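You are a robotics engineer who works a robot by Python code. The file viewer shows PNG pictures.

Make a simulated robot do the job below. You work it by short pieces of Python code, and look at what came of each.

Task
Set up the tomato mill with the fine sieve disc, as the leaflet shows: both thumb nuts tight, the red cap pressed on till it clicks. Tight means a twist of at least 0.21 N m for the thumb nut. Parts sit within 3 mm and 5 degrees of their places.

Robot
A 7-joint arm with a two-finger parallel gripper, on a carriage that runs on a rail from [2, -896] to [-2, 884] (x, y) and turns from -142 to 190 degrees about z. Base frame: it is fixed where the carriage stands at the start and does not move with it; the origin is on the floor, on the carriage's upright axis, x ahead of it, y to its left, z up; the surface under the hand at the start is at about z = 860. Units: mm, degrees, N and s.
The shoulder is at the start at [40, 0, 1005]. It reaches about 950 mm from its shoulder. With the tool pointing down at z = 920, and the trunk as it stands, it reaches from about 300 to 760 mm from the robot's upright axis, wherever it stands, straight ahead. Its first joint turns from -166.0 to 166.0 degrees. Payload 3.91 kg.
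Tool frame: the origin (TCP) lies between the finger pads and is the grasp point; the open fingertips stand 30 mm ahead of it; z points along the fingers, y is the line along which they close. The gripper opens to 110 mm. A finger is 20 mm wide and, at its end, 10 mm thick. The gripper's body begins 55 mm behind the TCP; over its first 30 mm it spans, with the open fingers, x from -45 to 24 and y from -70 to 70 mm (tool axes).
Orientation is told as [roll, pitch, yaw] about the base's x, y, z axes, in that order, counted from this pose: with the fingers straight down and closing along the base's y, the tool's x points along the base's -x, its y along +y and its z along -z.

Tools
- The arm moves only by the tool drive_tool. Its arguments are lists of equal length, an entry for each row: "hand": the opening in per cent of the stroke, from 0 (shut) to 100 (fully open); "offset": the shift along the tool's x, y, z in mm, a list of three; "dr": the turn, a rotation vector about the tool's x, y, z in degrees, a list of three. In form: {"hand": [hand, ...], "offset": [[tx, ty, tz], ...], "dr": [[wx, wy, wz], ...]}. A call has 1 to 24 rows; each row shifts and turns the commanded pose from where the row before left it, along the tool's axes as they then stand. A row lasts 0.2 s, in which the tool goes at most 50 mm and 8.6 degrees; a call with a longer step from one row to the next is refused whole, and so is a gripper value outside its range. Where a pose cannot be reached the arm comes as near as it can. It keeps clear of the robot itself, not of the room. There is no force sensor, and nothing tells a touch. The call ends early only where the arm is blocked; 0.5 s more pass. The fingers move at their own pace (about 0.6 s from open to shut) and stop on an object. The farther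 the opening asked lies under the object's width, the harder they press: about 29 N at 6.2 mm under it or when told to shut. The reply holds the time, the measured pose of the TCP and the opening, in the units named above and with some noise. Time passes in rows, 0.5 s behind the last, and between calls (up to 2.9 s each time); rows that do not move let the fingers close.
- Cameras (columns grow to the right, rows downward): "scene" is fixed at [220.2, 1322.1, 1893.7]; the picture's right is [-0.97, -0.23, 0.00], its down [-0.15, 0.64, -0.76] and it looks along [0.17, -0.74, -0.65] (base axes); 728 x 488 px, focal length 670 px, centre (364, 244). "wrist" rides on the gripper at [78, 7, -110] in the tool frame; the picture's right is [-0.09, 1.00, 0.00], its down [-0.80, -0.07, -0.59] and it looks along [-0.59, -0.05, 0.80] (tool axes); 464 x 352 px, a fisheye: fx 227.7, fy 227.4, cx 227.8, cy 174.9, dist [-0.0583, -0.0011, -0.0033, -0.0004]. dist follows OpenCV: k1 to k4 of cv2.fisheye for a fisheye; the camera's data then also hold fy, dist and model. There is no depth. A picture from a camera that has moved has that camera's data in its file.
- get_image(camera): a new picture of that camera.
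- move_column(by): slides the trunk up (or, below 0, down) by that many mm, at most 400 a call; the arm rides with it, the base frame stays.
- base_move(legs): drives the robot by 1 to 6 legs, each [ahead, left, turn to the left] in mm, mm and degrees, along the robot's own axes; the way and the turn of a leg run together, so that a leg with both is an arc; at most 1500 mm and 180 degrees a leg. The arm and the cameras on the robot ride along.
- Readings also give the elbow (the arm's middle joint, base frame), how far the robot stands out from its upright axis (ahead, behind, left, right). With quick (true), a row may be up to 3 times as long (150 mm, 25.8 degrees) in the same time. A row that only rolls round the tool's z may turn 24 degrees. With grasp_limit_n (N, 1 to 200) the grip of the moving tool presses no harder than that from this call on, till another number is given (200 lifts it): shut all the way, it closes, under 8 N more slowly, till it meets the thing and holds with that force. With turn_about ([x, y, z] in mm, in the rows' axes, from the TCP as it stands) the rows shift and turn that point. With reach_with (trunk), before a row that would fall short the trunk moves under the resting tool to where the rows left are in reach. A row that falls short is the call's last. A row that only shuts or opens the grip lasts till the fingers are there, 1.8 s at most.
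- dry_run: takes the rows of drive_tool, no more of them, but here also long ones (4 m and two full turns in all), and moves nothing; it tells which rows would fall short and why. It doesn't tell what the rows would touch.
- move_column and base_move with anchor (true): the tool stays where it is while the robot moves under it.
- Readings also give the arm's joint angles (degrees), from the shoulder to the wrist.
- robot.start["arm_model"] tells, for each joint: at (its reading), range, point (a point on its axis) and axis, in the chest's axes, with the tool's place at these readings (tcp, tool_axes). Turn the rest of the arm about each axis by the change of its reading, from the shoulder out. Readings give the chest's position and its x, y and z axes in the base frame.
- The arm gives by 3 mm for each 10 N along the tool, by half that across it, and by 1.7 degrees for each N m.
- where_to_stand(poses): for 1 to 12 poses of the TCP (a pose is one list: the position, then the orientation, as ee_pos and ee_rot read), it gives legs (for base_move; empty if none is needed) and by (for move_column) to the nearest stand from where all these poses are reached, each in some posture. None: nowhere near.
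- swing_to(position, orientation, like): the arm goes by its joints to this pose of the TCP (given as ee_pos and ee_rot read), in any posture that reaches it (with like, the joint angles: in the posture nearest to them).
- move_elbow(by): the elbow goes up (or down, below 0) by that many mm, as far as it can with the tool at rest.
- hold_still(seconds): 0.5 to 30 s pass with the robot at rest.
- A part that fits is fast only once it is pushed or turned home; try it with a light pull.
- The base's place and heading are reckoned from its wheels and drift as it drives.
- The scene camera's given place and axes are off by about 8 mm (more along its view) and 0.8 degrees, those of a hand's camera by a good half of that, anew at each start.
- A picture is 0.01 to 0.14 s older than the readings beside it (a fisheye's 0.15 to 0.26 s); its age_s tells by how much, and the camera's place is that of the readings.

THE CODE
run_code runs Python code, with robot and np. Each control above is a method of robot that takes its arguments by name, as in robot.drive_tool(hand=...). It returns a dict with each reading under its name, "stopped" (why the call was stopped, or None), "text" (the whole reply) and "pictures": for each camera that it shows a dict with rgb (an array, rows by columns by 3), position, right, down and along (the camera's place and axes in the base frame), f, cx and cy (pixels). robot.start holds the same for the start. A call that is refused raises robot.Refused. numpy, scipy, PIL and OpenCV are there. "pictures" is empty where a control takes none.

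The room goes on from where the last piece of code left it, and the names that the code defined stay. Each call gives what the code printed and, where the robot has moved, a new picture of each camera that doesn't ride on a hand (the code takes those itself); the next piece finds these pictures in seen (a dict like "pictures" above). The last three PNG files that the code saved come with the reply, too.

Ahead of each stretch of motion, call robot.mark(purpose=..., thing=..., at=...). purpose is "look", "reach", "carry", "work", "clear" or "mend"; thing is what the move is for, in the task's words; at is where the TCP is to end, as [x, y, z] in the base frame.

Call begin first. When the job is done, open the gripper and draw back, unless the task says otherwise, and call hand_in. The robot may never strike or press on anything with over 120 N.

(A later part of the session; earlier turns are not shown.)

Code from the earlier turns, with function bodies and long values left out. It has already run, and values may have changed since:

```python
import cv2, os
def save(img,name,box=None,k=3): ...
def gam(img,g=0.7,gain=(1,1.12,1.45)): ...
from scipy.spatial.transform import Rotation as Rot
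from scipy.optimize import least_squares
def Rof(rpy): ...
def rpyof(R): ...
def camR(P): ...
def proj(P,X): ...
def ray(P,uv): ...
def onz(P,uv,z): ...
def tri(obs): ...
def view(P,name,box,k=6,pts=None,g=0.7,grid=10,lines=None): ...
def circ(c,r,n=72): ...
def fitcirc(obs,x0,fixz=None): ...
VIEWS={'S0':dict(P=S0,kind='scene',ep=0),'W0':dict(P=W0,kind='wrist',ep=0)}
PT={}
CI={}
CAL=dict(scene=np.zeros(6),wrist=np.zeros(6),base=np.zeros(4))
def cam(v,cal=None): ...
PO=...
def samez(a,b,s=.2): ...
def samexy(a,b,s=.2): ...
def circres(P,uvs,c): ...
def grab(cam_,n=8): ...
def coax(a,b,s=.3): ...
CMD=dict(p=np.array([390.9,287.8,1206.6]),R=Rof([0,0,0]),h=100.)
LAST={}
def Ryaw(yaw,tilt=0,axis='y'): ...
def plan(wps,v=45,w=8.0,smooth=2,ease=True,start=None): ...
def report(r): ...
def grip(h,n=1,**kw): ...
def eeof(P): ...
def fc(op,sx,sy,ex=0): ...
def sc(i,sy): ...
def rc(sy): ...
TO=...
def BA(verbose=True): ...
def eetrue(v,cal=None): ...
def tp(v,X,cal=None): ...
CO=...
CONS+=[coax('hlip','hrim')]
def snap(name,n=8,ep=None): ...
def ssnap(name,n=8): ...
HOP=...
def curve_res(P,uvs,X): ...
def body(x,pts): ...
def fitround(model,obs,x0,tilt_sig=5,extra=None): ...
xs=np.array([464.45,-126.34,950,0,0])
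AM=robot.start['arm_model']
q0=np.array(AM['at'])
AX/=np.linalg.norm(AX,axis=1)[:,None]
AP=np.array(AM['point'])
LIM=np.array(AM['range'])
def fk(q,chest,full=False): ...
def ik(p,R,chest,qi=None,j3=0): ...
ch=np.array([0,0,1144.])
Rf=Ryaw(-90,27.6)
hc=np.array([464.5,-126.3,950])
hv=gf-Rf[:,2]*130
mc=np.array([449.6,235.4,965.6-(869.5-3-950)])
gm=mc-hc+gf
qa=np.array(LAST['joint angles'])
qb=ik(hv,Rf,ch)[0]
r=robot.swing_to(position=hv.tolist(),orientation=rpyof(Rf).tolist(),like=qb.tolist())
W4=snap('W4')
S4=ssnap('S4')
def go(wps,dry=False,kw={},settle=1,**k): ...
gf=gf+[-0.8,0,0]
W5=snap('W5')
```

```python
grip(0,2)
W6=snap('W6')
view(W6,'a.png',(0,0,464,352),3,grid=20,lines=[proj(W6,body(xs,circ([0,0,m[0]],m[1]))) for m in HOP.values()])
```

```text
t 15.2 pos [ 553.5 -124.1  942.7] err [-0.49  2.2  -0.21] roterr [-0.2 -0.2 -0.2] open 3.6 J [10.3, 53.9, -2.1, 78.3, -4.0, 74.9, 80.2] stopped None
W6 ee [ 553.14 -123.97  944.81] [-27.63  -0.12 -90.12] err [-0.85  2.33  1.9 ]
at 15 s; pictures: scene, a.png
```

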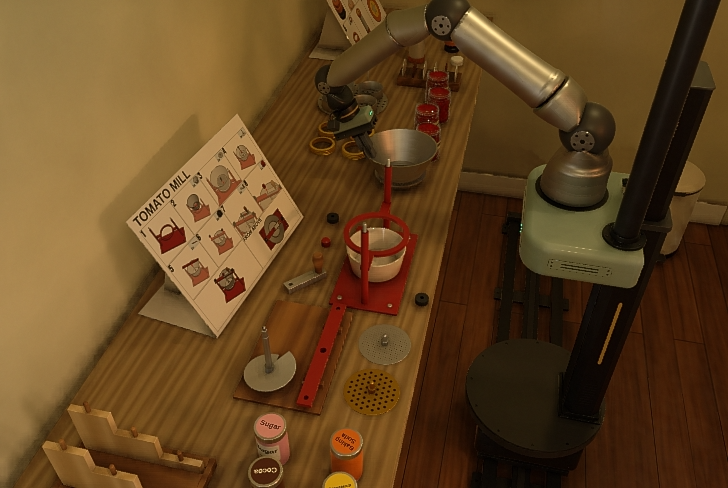

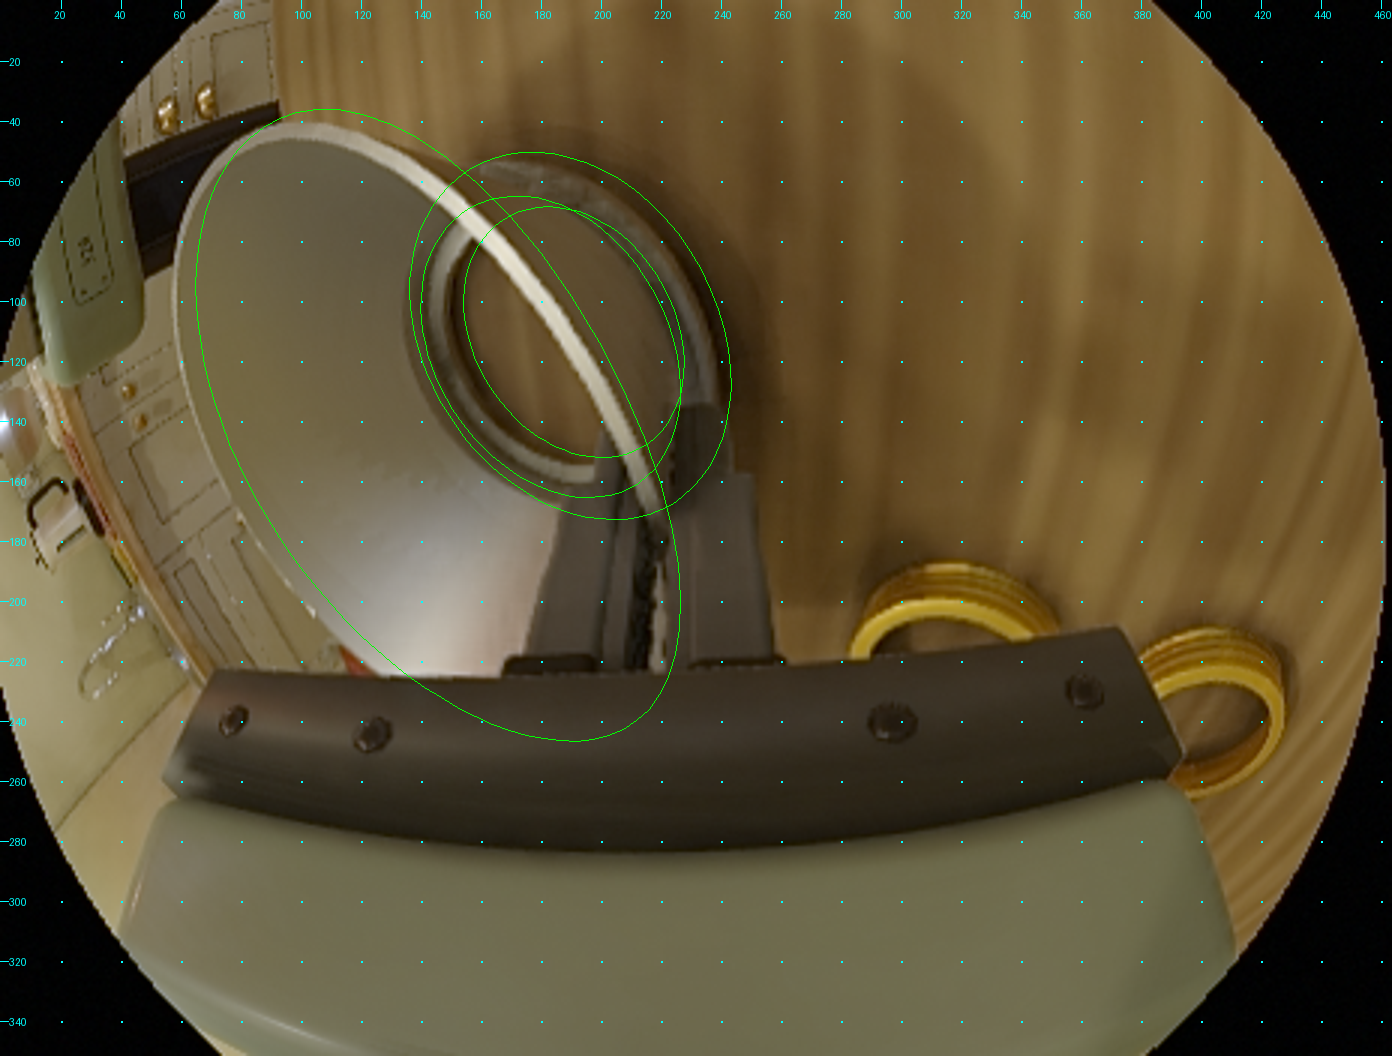

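```python
top=np.array([449.6+89.5,235.4,gf[2]+255])
robot.mark(purpose='carry',thing='hopper',at=[539,235,1040])
go([(gf+[0,15,80],Rf,0),(np.array([545,-30,top[2]+5]),Rf,0),(top,Rf,0)],v=38,settle=2)
W7=snap('W7'); S7=ssnap('S7')
view(W7,'a.png',(0,0,464,352),3,grid=20,lines=[proj(W7,circ(CI['ring'],CI['ring'][3]))],pts=proj(W7,[PT[k] for k in PT if not k.startswith('t_')]))
view(S7,'b.png',(300,110,460,290),8)
```

```text
t 19.3 pos [ 539.4  236.5 1196. ] err [ 0.3   1.1  -1.91] roterr [-0.2 -0.2 -0.1] open 3.6 J [-19.3, 41.0, 4.7, 59.6, 7.7, 104.7, 114.0] stopped None
W7 ee [ 537.44  236.64 1198.01] [-27.48  -0.14 -90.08] err [-1.66  1.24  0.1 ]
at 19 s; pictures: scene, a.png, b.png
```

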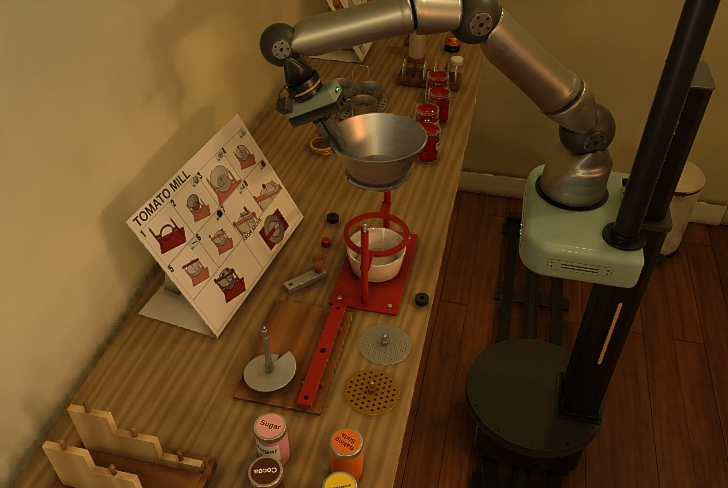

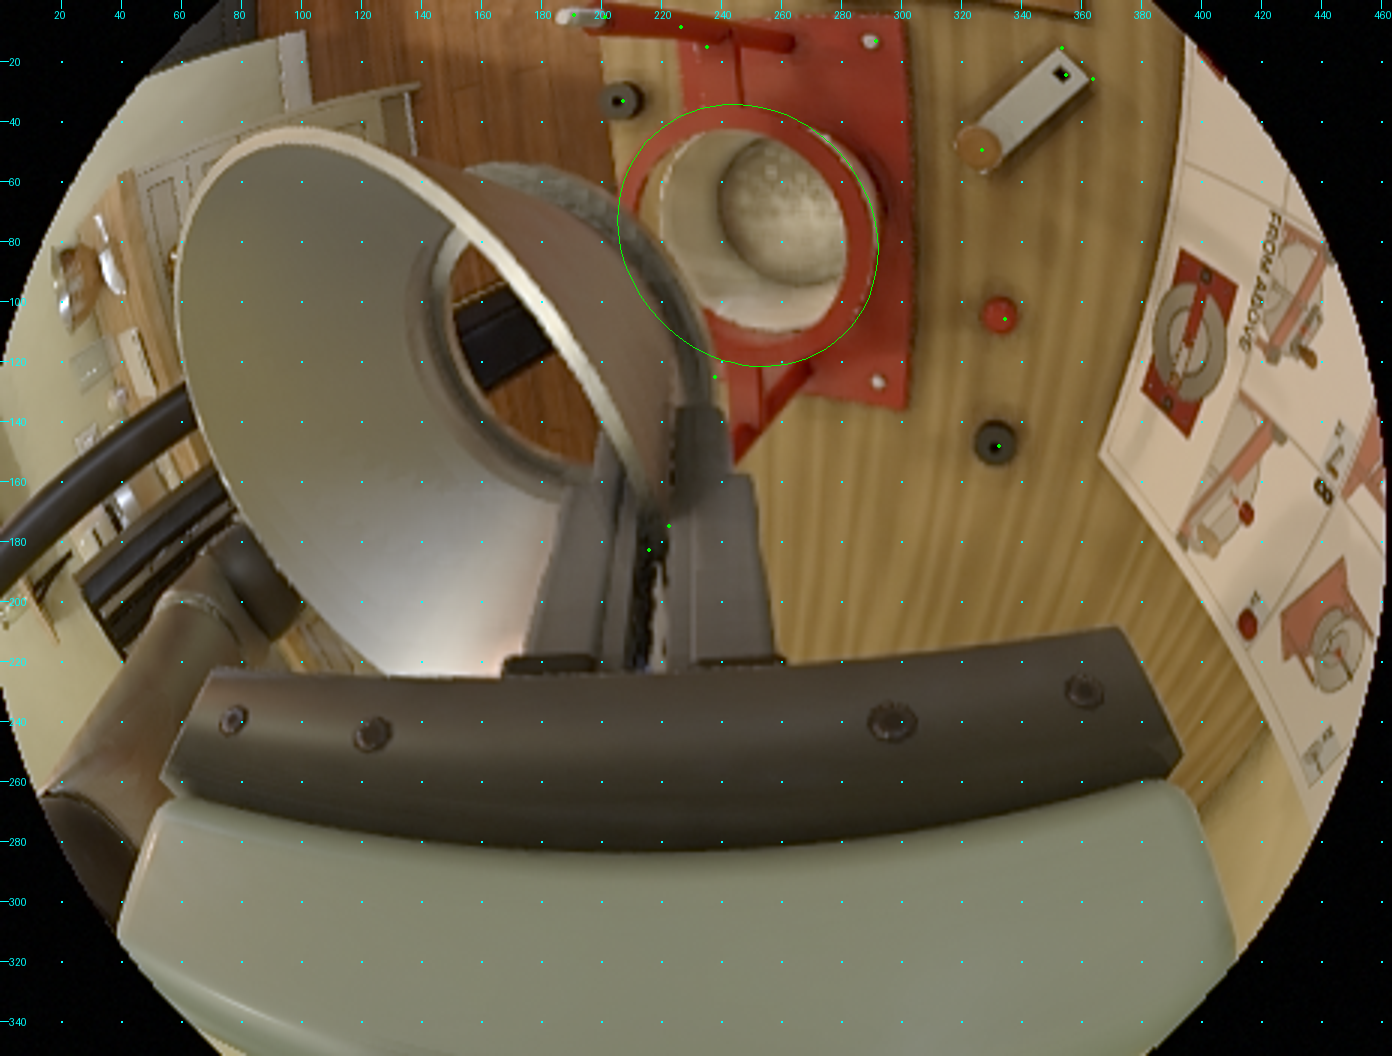

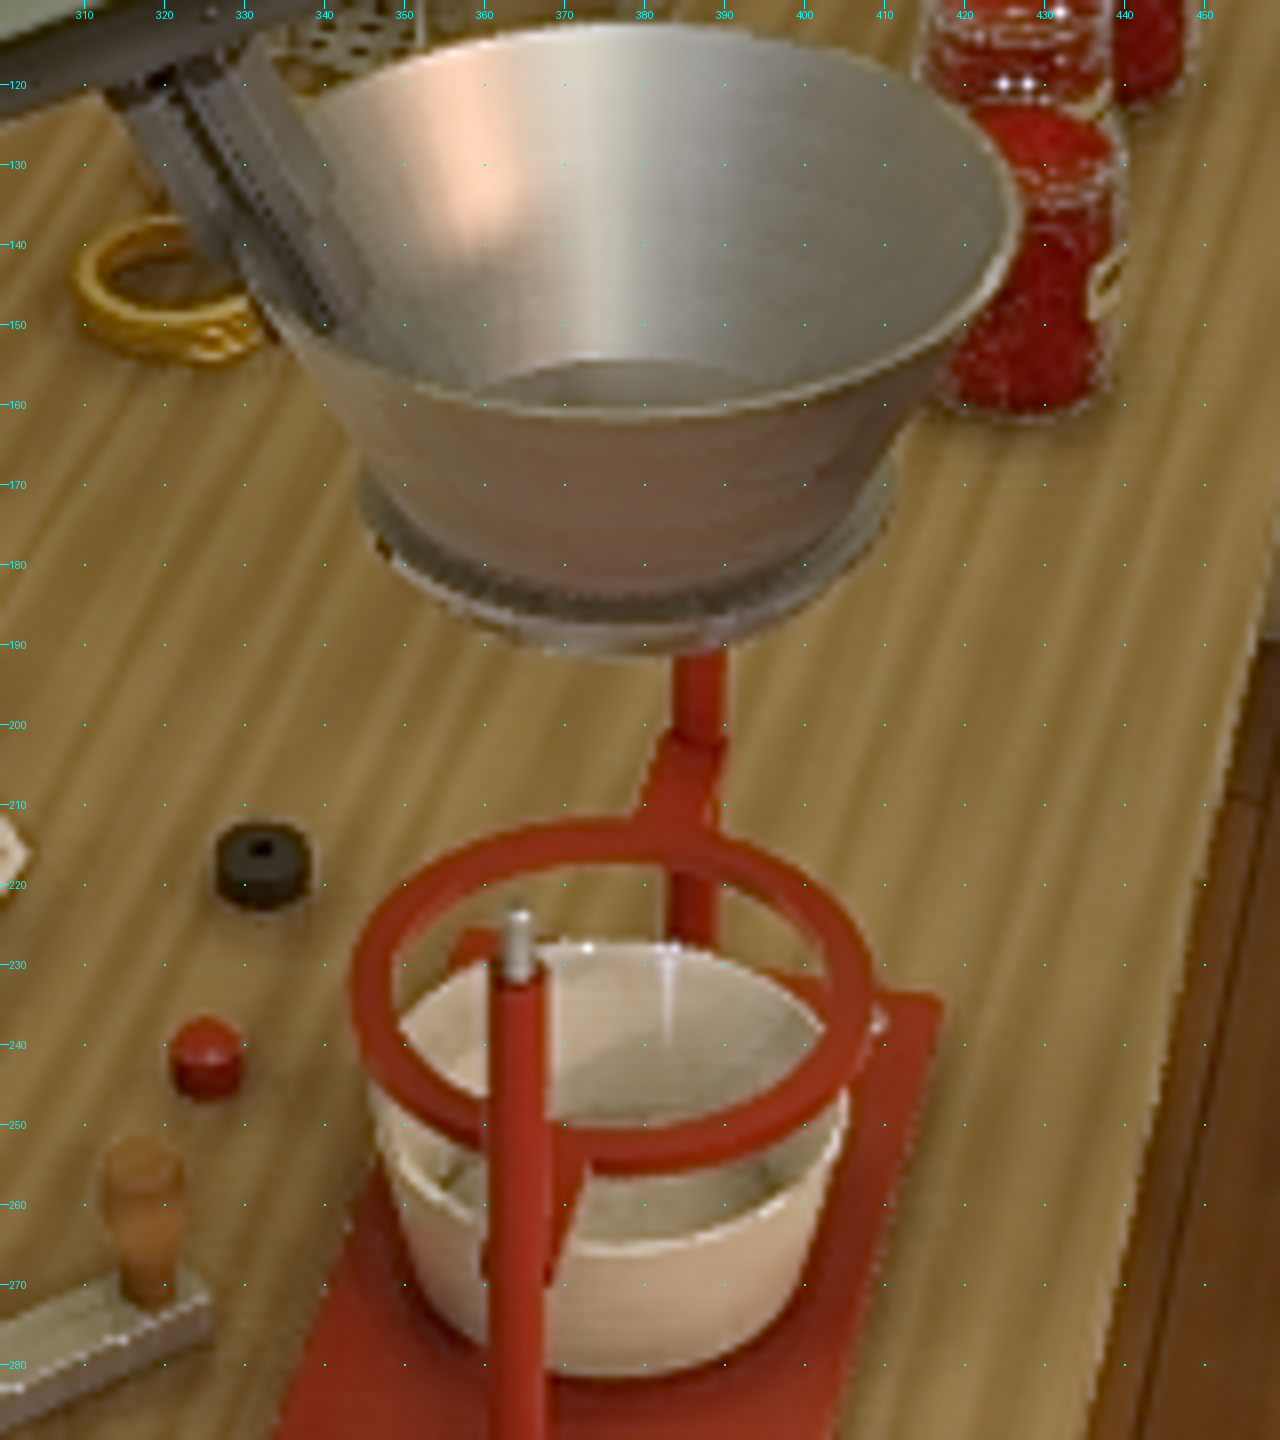

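```python
W7=snap('W7',16)
view(W7,'a.png',(175,0,375,165),7)
view(W7,'b.png',(50,30,250,230),7)
def virt(P,center,up,fov,size=1200,g=.8):
    z=np.asarray(center,float)-P['position']; z/=np.linalg.norm(z); x=np.cross(z,up); x/=np.linalg.norm(x); y=np.cross(z,x)
    f=size/2/np.tan(np.radians(fov/2)); u,v=np.meshgrid(np.arange(size)-size/2,np.arange(size)-size/2)
    X=P['position']+(u.reshape(-1,1)*x+v.reshape(-1,1)*y)/f*100+z*100
    m=proj(P,X).reshape(size,size,2).astype(np.float32)
    return gam(cv2.remap(P['rgb'].astype(np.float32),m[...,0],m[...,1],cv2.INTER_CUBIC),g)
c=W7['position']+ray(W7,(412,160))[0]*300
save(virt(W7,c,[0,0,1.],52),'c.png',None,1)
```

```text
W7 ee [ 537.44  236.64 1198.01] [-27.48  -0.14 -90.08] err [-1.66  1.24  0.1 ]
at 19 s; pictures: a.png, b.png, c.png
```

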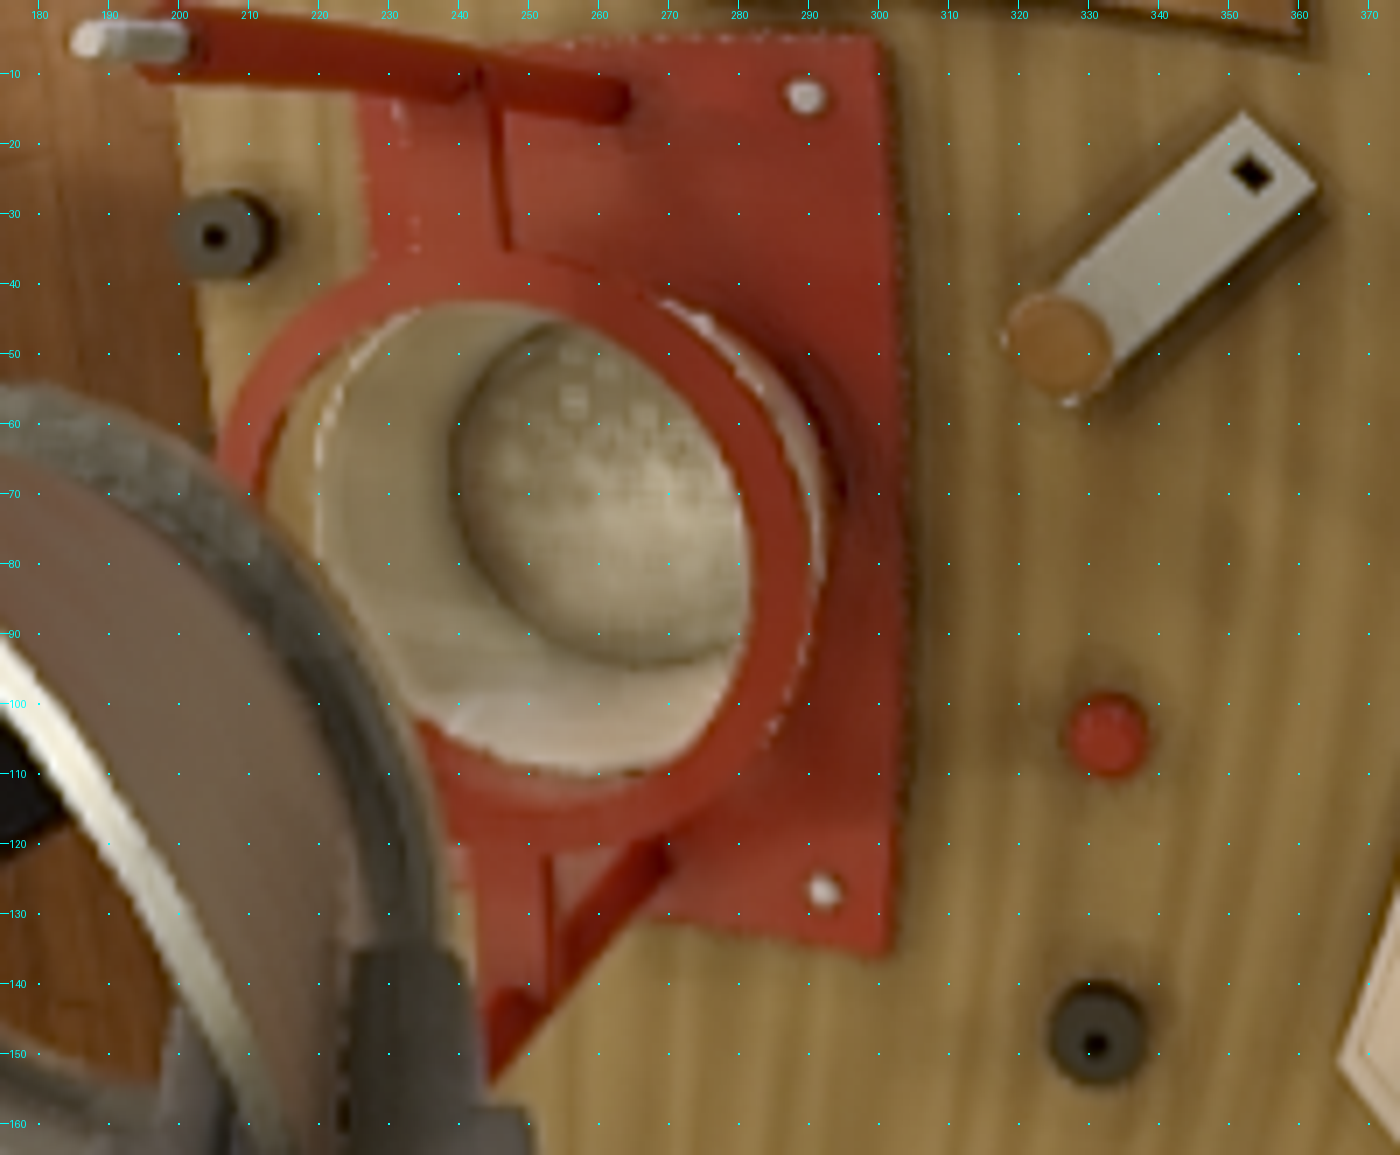

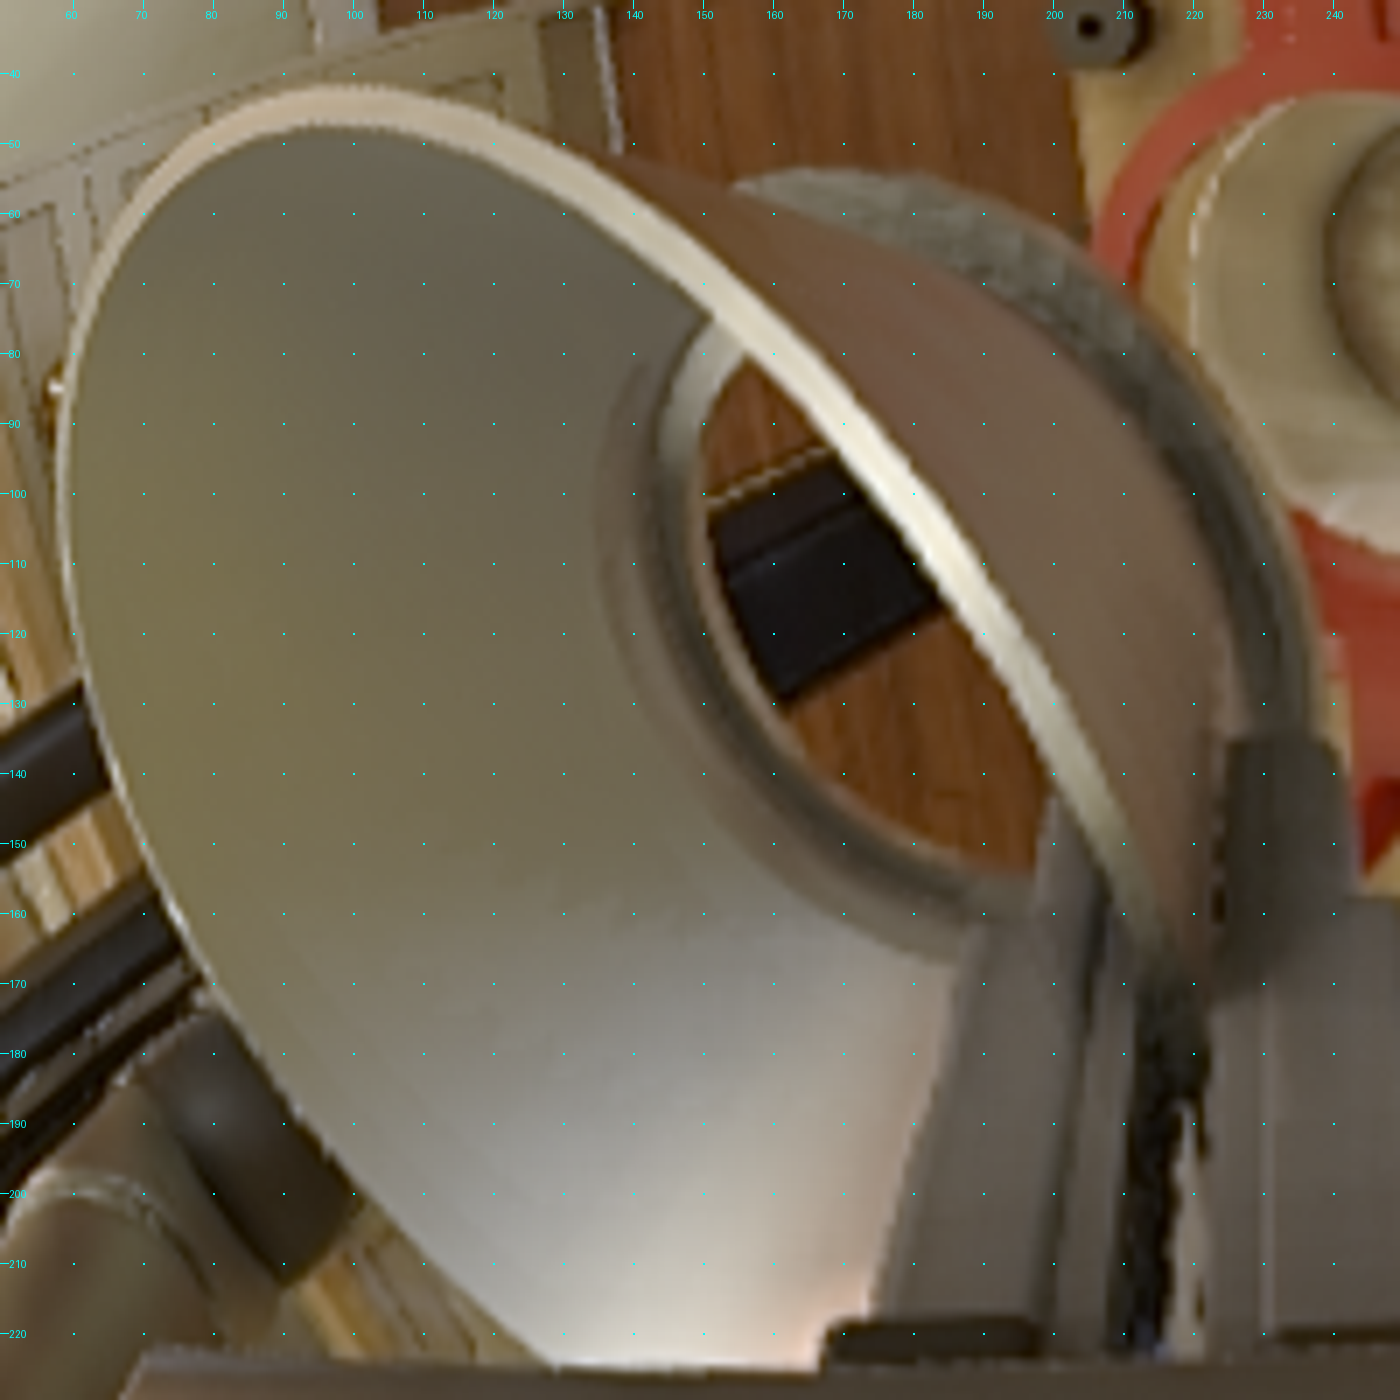

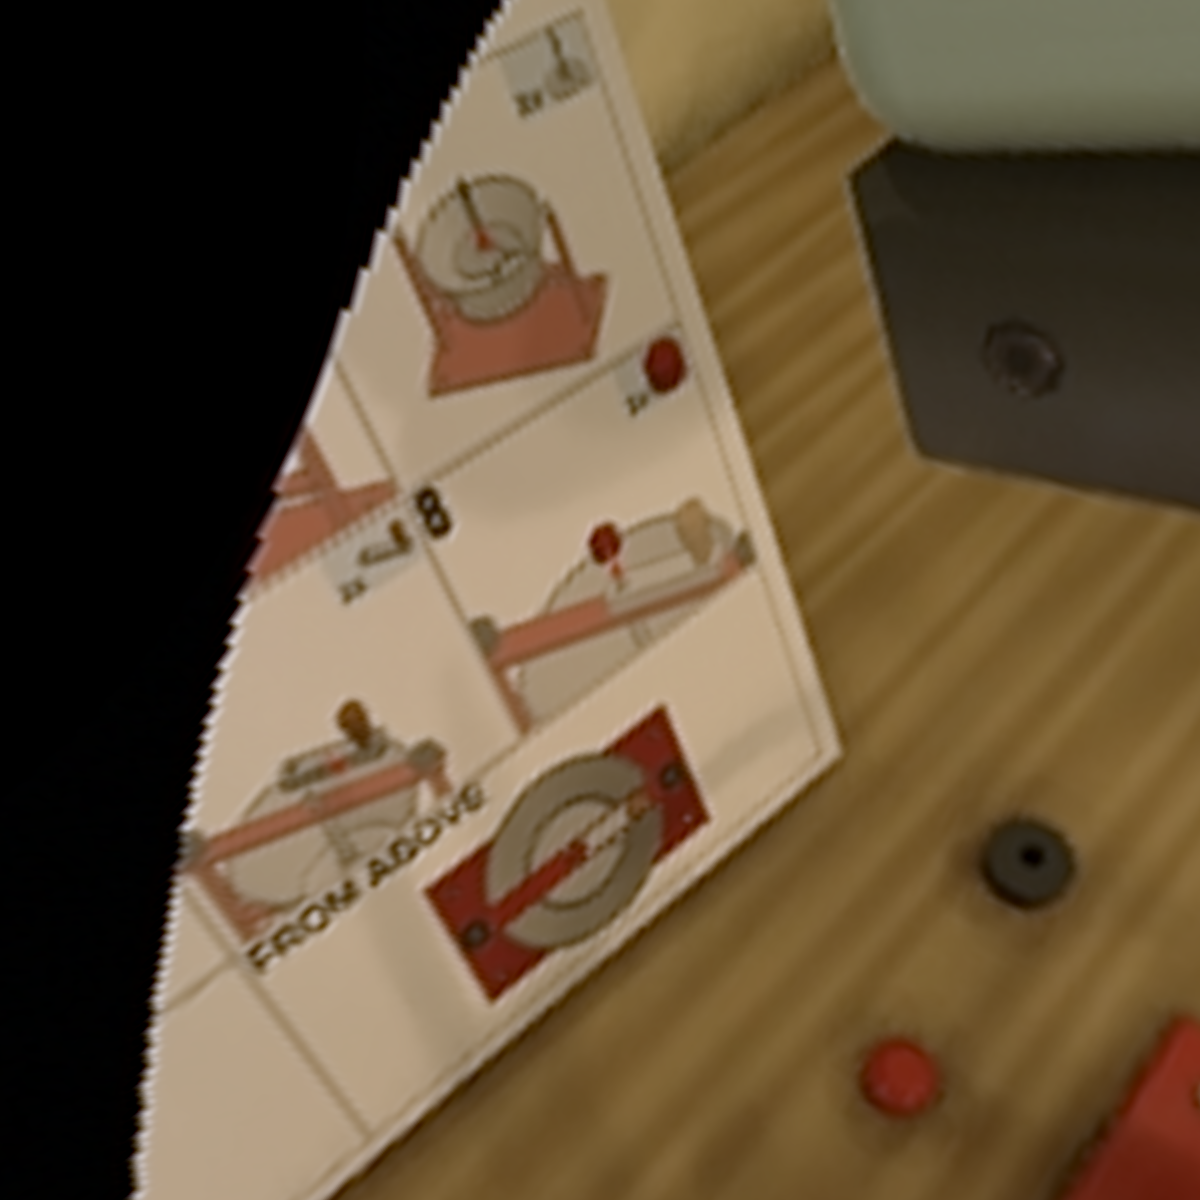

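```python
NU={}
def cam(v,cal=None,nu=None):
    cal=cal or CAL; nu=NU if nu is None else nu
    V=VIEWS[v]
    P=dict(V['P']); R=camR(P); d=cal[V['kind']]
    p=P['position']+R@d[:3]; R=R@Rot.from_rotvec(np.radians(d[3:])).as_matrix()
    if V['kind']=='wrist':
        if v in nu:
            n=nu[v]; Rn=Rot.from_rotvec(np.radians(n[3:])).as_matrix(); c=V['ee'][0]; p=Rn@(p-c)+c+n[:3]; R=Rn@R
        if V['ep']==1:
            b=cal['base']; Rz=Rot.from_euler('z',b[3],degrees=True).as_matrix(); c=np.array([450,230,0.])
            p=Rz@(p-c)+c+b[:3]; R=Rz@R
    P['position']=p; P['right'],P['down'],P['along']=R.T
    return P
def eetrue(v,cal=None,nu=None):
    cal=cal or CAL; nu=NU if nu is None else nu; V=VIEWS[v]; p,R=V['ee']; w=v.replace('S','W')
    if w in nu: p=p+nu[w][:3]; R=Rot.from_rotvec(np.radians(nu[w][3:])).as_matrix()@R
    if V['ep']==1:
        b=cal['base']; Rz=Rot.from_euler('z',b[3],degrees=True).as_matrix(); c=np.array([450,230,0.]); p=Rz@(p-c)+c+b[:3]; R=Rz@R
    return p,R
def tp(v,X,cal=None,nu=None):
    p,R=eetrue(v,cal,nu); return p+np.atleast_2d(X)@R.T
def BA(verbose=True,nfev=15):
    pn=list(PT); cn=list(CI)
    byv={}
    for o in PO: byv.setdefault(o[0],[]).append(o)
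    used=set(byv)|{o[0] for o in CO}|{o[0] for o in TO}
    vn=[v for v in VIEWS if VIEWS[v]['kind']=='wrist' and v in used]
    def unpack(x):
        cal=dict(scene=x[:6],wrist=x[6:12],base=x[12:16]); i=16
        p={n:x[i+3*j:i+3*j+3] for j,n in enumerate(pn)}; i+=3*len(pn)
        c={n:x[i+4*j:i+4*j+4] for j,n in enumerate(cn)}; i+=4*len(cn)
        nu={n:x[i+6*j:i+6*j+6] for j,n in enumerate(vn)}
        return cal,p,c,nu
    cache={}
    def memo(key,vals,f):
        h=np.concatenate([np.ravel(v) for v in vals]).tobytes(); d=cache.setdefault(key,{})
        if h not in d:
            if len(d)>60: 
                k0=next(iter(d)); d.pop(k0)
            d[h]=f()
        else: d[h]=d.pop(h)
        return d[h]
    def res(x,rep=False):
        cal,p,c,nu=unpack(x)
        key={v:[cal[VIEWS[v]['kind']],cal['base'],nu.get(v,[0])] for v in used}
        C={v:memo(('c',v),key[v],lambda:cam(v,cal,nu)) for v in used}
        out=[cal['scene']/[6,6,12,.6,.6,.6],cal['wrist']/[4,4,8,.4,.4,.4],cal['base']/[4,6,.5,.4]]+[nu[v]/[.7,.7,.7,.12,.12,.12] for v in vn]
        for v,os_ in byv.items():
            X=np.array([p[o[1]] for o in os_])
            e=memo(('p',v),key[v]+[X],lambda:proj(C[v],X)-np.array([o[2] for o in os_])); out.append((e/np.array([o[3] for o in os_])[:,None]).ravel())
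            if rep:
                for o,ee in zip(os_,e):
                    if np.abs(ee).max()>2*o[3]: print('  big',v,o[1],ee)
        for i,(v,n,uvs,s) in enumerate(CO):
            e=memo(('o',i),key[v]+[c[n]],lambda:circres(C[v],uvs,c[n])); out.append(e/s)
            if rep and np.abs(e).max()>2.5*s: print('  bigc',v,n,e)
        for i,(v,f,uv,s) in enumerate(TO):
            e=memo(('t',i),key[v]+[f(p),nu.get(v.replace('S','W'),[0])],lambda:proj(C[v],tp(v,f(p),cal,nu))[0]-uv); out.append(e/s)
            if rep and np.abs(e).max()>2*s: print('  bigt',v,uv,e)
        for f in CONS: out.append(np.array(f(p,c)))
        return np.concatenate(out)
    x0=np.concatenate([CAL['scene'],CAL['wrist'],CAL['base']]+[PT[n] for n in pn]+[CI[n] for n in cn]+[NU.get(v,np.zeros(6)) for v in vn])
    r=least_squares(res,x0,loss='soft_l1',f_scale=1.5,x_scale='jac',max_nfev=nfev)
    cal,p,c,nu=unpack(r.x); CAL.update(cal); PT.update(p); CI.update(c); NU.update(nu)
    sd=np.sqrt(np.diag(np.linalg.pinv(r.jac.T@r.jac))); sc_,sp,scc,_=unpack(sd)
    print('rms',np.sqrt(np.mean(r.fun**2))); res(r.x,True)
    for k in cal: print(k,cal[k],'+-',sc_[k])
    for v in vn[-4:]: print('nu',v,nu[v])
    if verbose:
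        for n in (pn+cn if verbose is True else verbose): print(n,(p|c)[n],'+-',(sp|scc)[n])
def addp(v,name,uv,s=.35,init=None):
    PO.append((v,name,uv,s))
    if name not in PT: PT[name]=np.array(init,float)
addp('W7','nutA',(205.1,33.2));addp('W7','nutB',(331,148.6));addp('W7','screw2',(289.6,13.2));addp('W7','crankh',(353.2,24.2));addp('W7','crankc1',(362.6,25.8));addp('W7','crankc2',(352.1,15.3))
addp('W7','knobtop',(325.6,48.5),.6);addp('W7','captop',(332.5,104.8),.6);addp('W7','studLtip',(187.0,5.1),.7);addp('W7','studLbase',(198.3,5.6),.8)
addp('W7','screw4',(292.2,126.8),init=[503,120,866]);addp('W0','screw4',(156.2,131));addp('W0','screw3',(145.7,84.2),init=[395,120,866]);addp('S0','screw3',(409,237.2),.6)
addp('W7','corner4',(301.8,136.2),.5,init=[522,100,862]);addp('W0','corner4',(150.7,139.2),.6)
CONS+=[samez('screw1','screw3'),samez('screw1','screw4'),samez('corner1','corner4'),lambda p,c:list((p['screw1']+p['screw2']+p['screw3']+p['screw4'])[:2]/4/.3-c['ring'][:2]/.3)]
CO+=[('W7','ring',[(205.5,65),(210,53),(220,42.3),(260,37.8),(270,43),(280,52),(288.5,68),(290.5,80),(289,95),(283,108),(273,116.5),(258,121.3)],.5)]
CI['ringi']=np.array([450,235,965,60.]); CONS+=[coax('ringi','ring',.2),lambda p,c:[(c['ringi'][2]-c['ring'][2])/.2]]
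CO+=[('W7','ringi',[(243,42.5),(256,44.5),(267,51),(276,62),(281.3,78),(281,90),(277,102)],.5),('W0','ringi',[(170,92.5),(180,86.3),(190,83.7),(200,83.3),(225,91.5),(233,105),(235.3,118)],.5),('S0','ringi',[(348.5,236),(352,244),(360,248.7),(378,250.8),(390,248.7),(399,243)],.5)]
import time; t0=time.time(); BA(); print(time.time()-t0)
```

```text
rms 0.7379612057127548
  bigc W0 ring [ 0.7  -0.01 -0.03 -0.09 -0.18 -0.23 -0.27 -0.6   1.36  0.72 -1.87 -0.32]
  bigc W0 hjun [ 0.35  1.07  1.51  0.48 -0.55]
  bigc W0 ringi [-1.2  -0.36  0.38  0.58 -1.73 -0.38 -0.07]
  bigc S0 ringi [-0.12 -1.47 -1.03  0.2   0.07  0.42]
scene [-0.98 -7.02 -6.76 -0.27  0.06 -0.05] +- [3.49 3.37 5.94 0.12 0.13 0.13]
wrist [ 4.38 -2.25 10.36  0.27 -0.4  -0.31] +- [0.29 0.64 1.22 0.13 0.11 0.09]
base [ 0. -0. -0.  0.] +- [4.  6.  0.5 0.4]
nu W0 [-0.37 -0.01  0.01  0.02 -0.    0.  ]
nu W1 [ 0.04 -0.01  0.58  0.02  0.01  0.03]
nu W7 [ 0.3   0.05 -0.74 -0.02 -0.04 -0.05]
nutA [329.63 317.57 877.08] +- [0.93 0.93 1.71]
nutB [588.17  93.24 877.07] +- [1.2  1.3  1.72]
screw1 [393.54 349.91 870.51] +- [0.88 0.98 1.63]
screw2 [503.03 350.42 870.51] +- [0.92 0.99 1.63]
corner1 [374.35 368.56 866.33] +- [0.96 1.07 1.8 ]
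corner3 [375.4  102.58 866.31] +- [0.87 1.34 1.81]
barh1 [492.65 400.12 888.49] +- [1.02 1.2  1.65]
barh2 [492.5  514.54 888.49] +- [1.07 1.5  1.65]
barh3 [492.35 628.95 888.48] +- [1.3  1.93 1.65]
crankh [615.87 341.65 874.83] +- [1.18 1.09 1.71]
knobtop [567.65 288.96 923.57] +- [1.19 1.2  2.34]
studLtip [ 447.94  350.05 1084.44] +- [0.8  0.85 1.29]
studRtip [ 449.1   121.22 1084.42] +- [0.78 0.92 1.29]
studLbase [ 447.96  350.06 1064.93] +- [0.8  0.85 1.32]
studRbase [ 449.07  121.23 1064.92] +- [0.79 0.94 1.32]
disctip [383.11 450.02 889.92] +- [1.01 1.25 2.04]
gdisctip [381.82 569.01 889.91] +- [1.51 2.04 2.03]
rotortip [ 576.02  584.55 1010.51] +- [1.67 2.2  2.04]
captop [580.79 182.39 876.33] +- [1.34 1.64 2.84]
bladec [552.4  540.75 899.96] +- [1.29 1.73 1.79]
crankc1 [632.68 342.64 874.8 ] +- [1.24 1.11 1.71]
crankc2 [614.79 358.78 874.86] +- [1.19 1.13 1.71]
boardc [462.94 643.46 865.91] +- [1.68 2.39 2.54]
t_f [ 9.65  0.83 29.8 ] +- [0.22 0.36 0.89]
t_s [ 23.05  25.41 -63.86] +- [0.93 0.42 1.2 ]
t_s2 [46.35 -0.   -0.  ] +- [0.76 1.   1.  ]
t_r [ 22.93  55.11 -55.54] +- [1.46 1.55 1.53]
screw4 [503.31 121.14 870.5 ] +- [0.93 1.03 1.64]
screw3 [393.74 121.38 870.5 ] +- [0.87 1.07 1.64]
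corner4 [523.52 101.62 866.32] +- [1.23 1.4  1.81]
hrim [492.35 -61.97 951.84  93.96] +- [0.85 1.   1.3  0.4 ]
ring [448.52 235.61 967.05  72.72] +- [0.61 0.66 1.28 0.35]
disc [383.07 449.94 862.72  53.39] +- [0.97 1.22 1.66 0.34]
hjun [492.39 -61.79 877.31  54.01] +- [0.9  1.04 1.86 0.74]
hfl [492.37 -61.92 871.53  67.01] +- [0.87 1.03 1.87 0.74]
hlip [492.41 -61.98 861.56  46.83] +- [0.89 1.03 1.66 0.36]
ringi [448.4  235.61 967.06  60.53] +- [0.63 0.68 1.29 0.39]
3.5917704105377197
at 19 s; pictures: none, as the robot has not moved
```

```python
HOP={k:(CI[k][2]-CI['hrim'][2],CI[k][3]) for k in('hrim','hjun','hfl','hlip')}; print(HOP)
W7=cam('W7');S7=cam('S7')
o7=[(W7,'hrim',[(58.3,100),(60.3,80),(70,57.3),(80,48.3),(90,45),(100,44.5),(110,45.8),(120,49.3),(130,54.7),(140,61.7),(150,70),(160,79.8),(170,90.7),(180,103.5),(190,118.3),(200,136),(210,155),(61,122),(70,151),(80,171),(100,199),(120,218),(219.5,205)]),
 (W7,'hjun',[(134.3,102),(136,88),(137,121),(145,140),(160,158),(175,165.3)]),(W7,'hlip',[(149.3,91),(153,83),(151,108),(162,133),(175,148),(190,154)]),
 (W7,'hfl',[(166,53.5),(180,55),(195,60),(210,71),(225,90),(235,112),(237.8,130)]),
 (S7,'hrim',[(340,121.3),(350,116.7),(360,114),(378,112.3),(400,115),(415,121),(424,128),(426.8,136),(423.5,146),(415,153),(400,158.7),(380,161.2),(360,159.8),(345,155)]),
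 (S7,'hfl',[(344.3,170),(347,178),(355,185.5),(365,190),(377,191.5),(397,187),(408,180),(411.7,170)])]
x7=fitround(HOP,o7,np.array([449,235,1205,0,0.]))
fitround(HOP,o7[:4],x7);fitround(HOP,o7[4:],x7)
print(eetrue('W7')[0],CMD['p'])
```

```text
{'hrim': (np.float64(0.0), np.float64(93.95967158382913)), 'hjun': (np.float64(-74.53552915599721), np.float64(54.00720114897844)), 'hfl': (np.float64(-80.31586459821165), np.float64(67.01302911801929)), 'hlip': (np.float64(-90.28504994718458), np.float64(46.82634827428926))}
[ 448.61  231.39 1208.63    1.31    1.42] +- [0.28 0.18 0.24 0.13 0.12] rms 1.3463751099435675
[ 448.66  231.38 1208.74    1.22    1.43] +- [0.42 0.19 0.34 0.15 0.13] rms 1.42720070392107
[ 446.15  246.14 1217.96    2.37    1.39] +- [1.15 6.03 3.94 0.39 0.4 ] rms 0.7079061634207058
[ 537.75  236.69 1197.26] [ 539.1   235.4  1197.91]
at 19 s; pictures: none, as the robot has not moved
```

```python
def Rv(v): return Rot.from_rotvec(np.radians(v)).as_matrix()
def tool_for(xobj_p,xobj_R,tgt_p,tgt_R,ref=None):
    ref=ref or CMD
    D=tgt_R@xobj_R.T
    return tgt_p+D@(ref['p']-xobj_p), D@ref['R']
MC=CI['ring'][:2].copy()
p1,R1=tool_for(x7[:3],Rv([x7[3],x7[4],0]),np.r_[MC,1160],np.eye(3))
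p2,R2=tool_for(x7[:3],Rv([x7[3],x7[4],0]),np.r_[MC,1070],np.eye(3))
go([(p1,R1,0),(p2,R2,0)],v=28,settle=2)
W8=snap('W8'); S8=ssnap('S8')
x8=np.r_[MC,1070,0,0]
L=lambda P,x:[proj(P,body(x,circ([0,0,m[0]],m[1]))) for m in HOP.values()]
view(W8,'a.png',(40,20,320,230),5,lines=L(W8,x8)+[proj(W8,circ(CI[k],CI[k][3])) for k in('ring',)])
view(S8,'b.png',(315,160,435,290),10)
```

```text
t 21.2 pos [ 538.8  238.7 1060.6] err [-0.45 -0.7  -0.85] roterr [ 0.11  0.22 -0.19] open 3.6 J [-19.5, 46.8, 5.0, 71.2, 5.7, 86.8, 112.5] stopped None
W8 ee [ 540.73  240.26 1062.37] [-26.35  -1.07 -90.14] err [1.48 0.86 0.93]
at 21 s; pictures: scene, a.png, b.png
```

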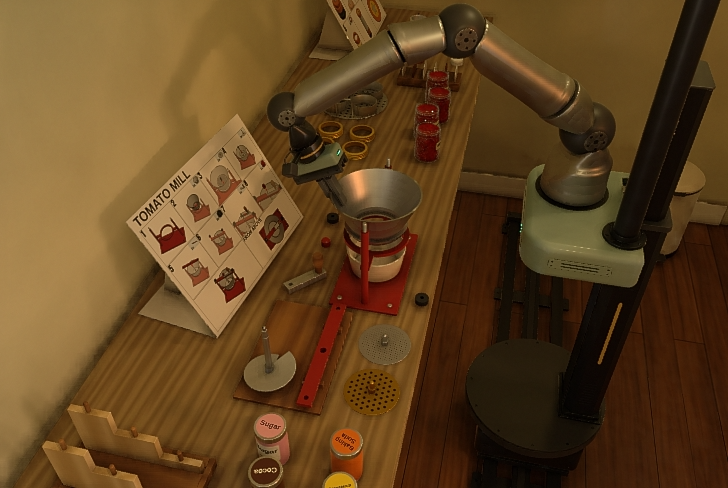

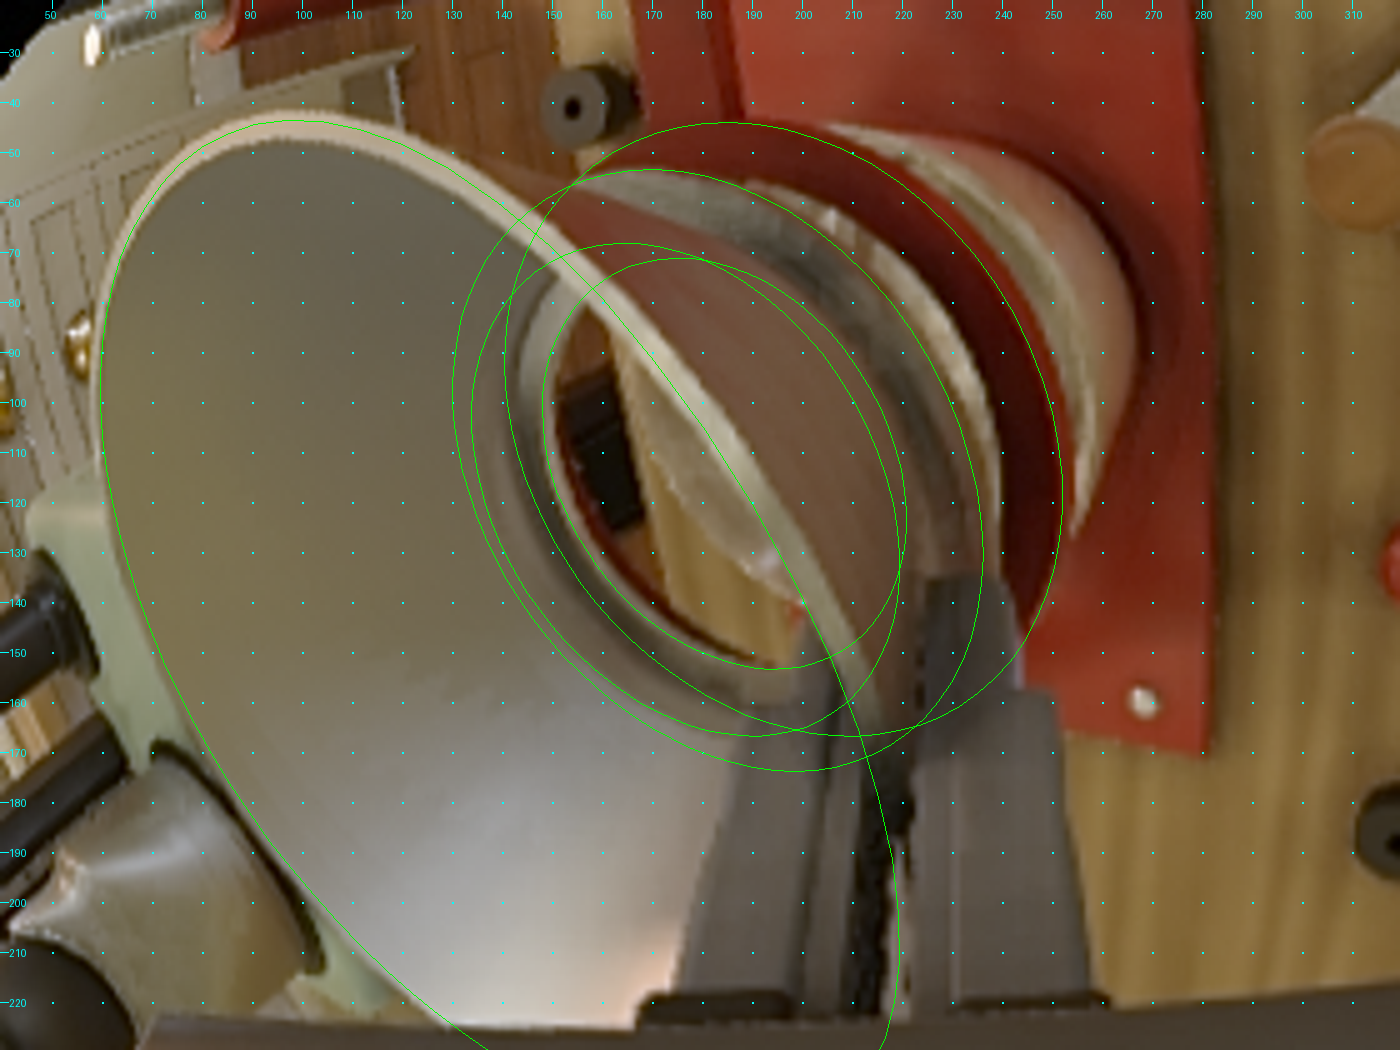

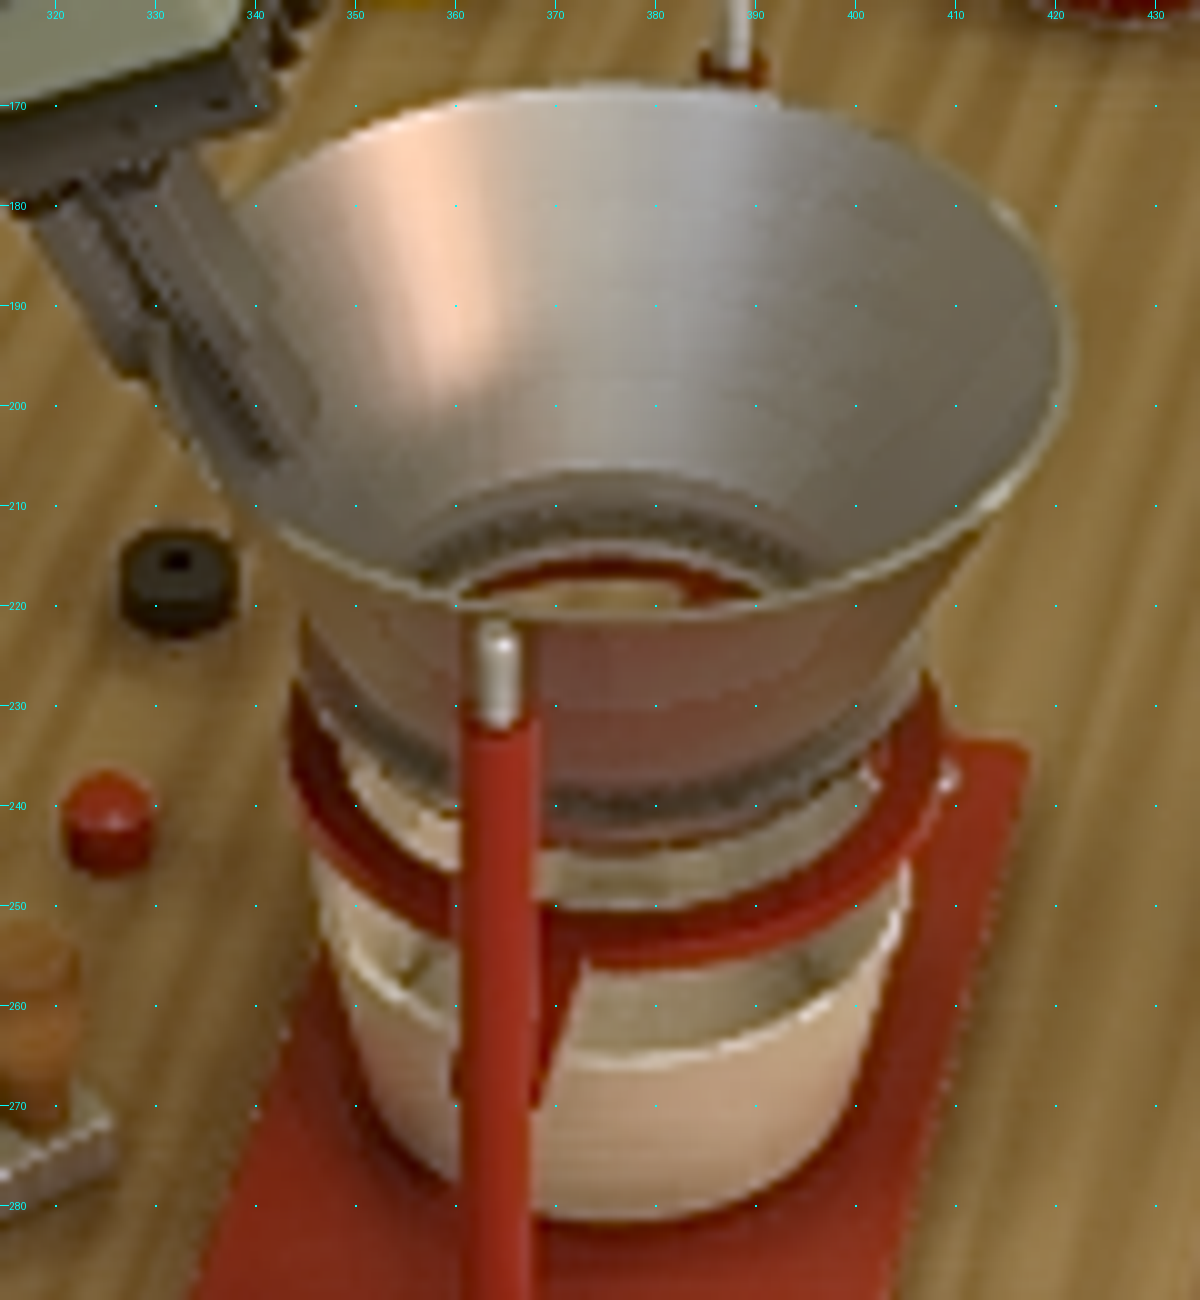

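```python
go([(CMD['p']+[0,0,-20.5],CMD['R'],0)],v=7,settle=2)
W9=snap('W9'); S9=ssnap('S9')
x9=np.r_[MC,1050,0,0]
view(W9,'a.png',(40,20,320,230),5,lines=L(W9,x9)+[proj(W9,circ(CI[k],CI[k][3])) for k in('ring',)])
view(S9,'b.png',(315,160,435,290),10)
```

```text
t 22.8 pos [ 538.4  240.5 1041.3] err [-0.85  1.1   0.35] roterr [ 0.21  0.12 -0.19] open 3.6 J [-19.6, 48.1, 4.8, 72.2, 5.8, 84.6, 112.2] stopped None
W9 ee [ 538.59  240.1  1041.09] [-26.35  -1.08 -90.09] err [-0.66  0.7   0.15]
at 23 s; pictures: scene, a.png, b.png
```

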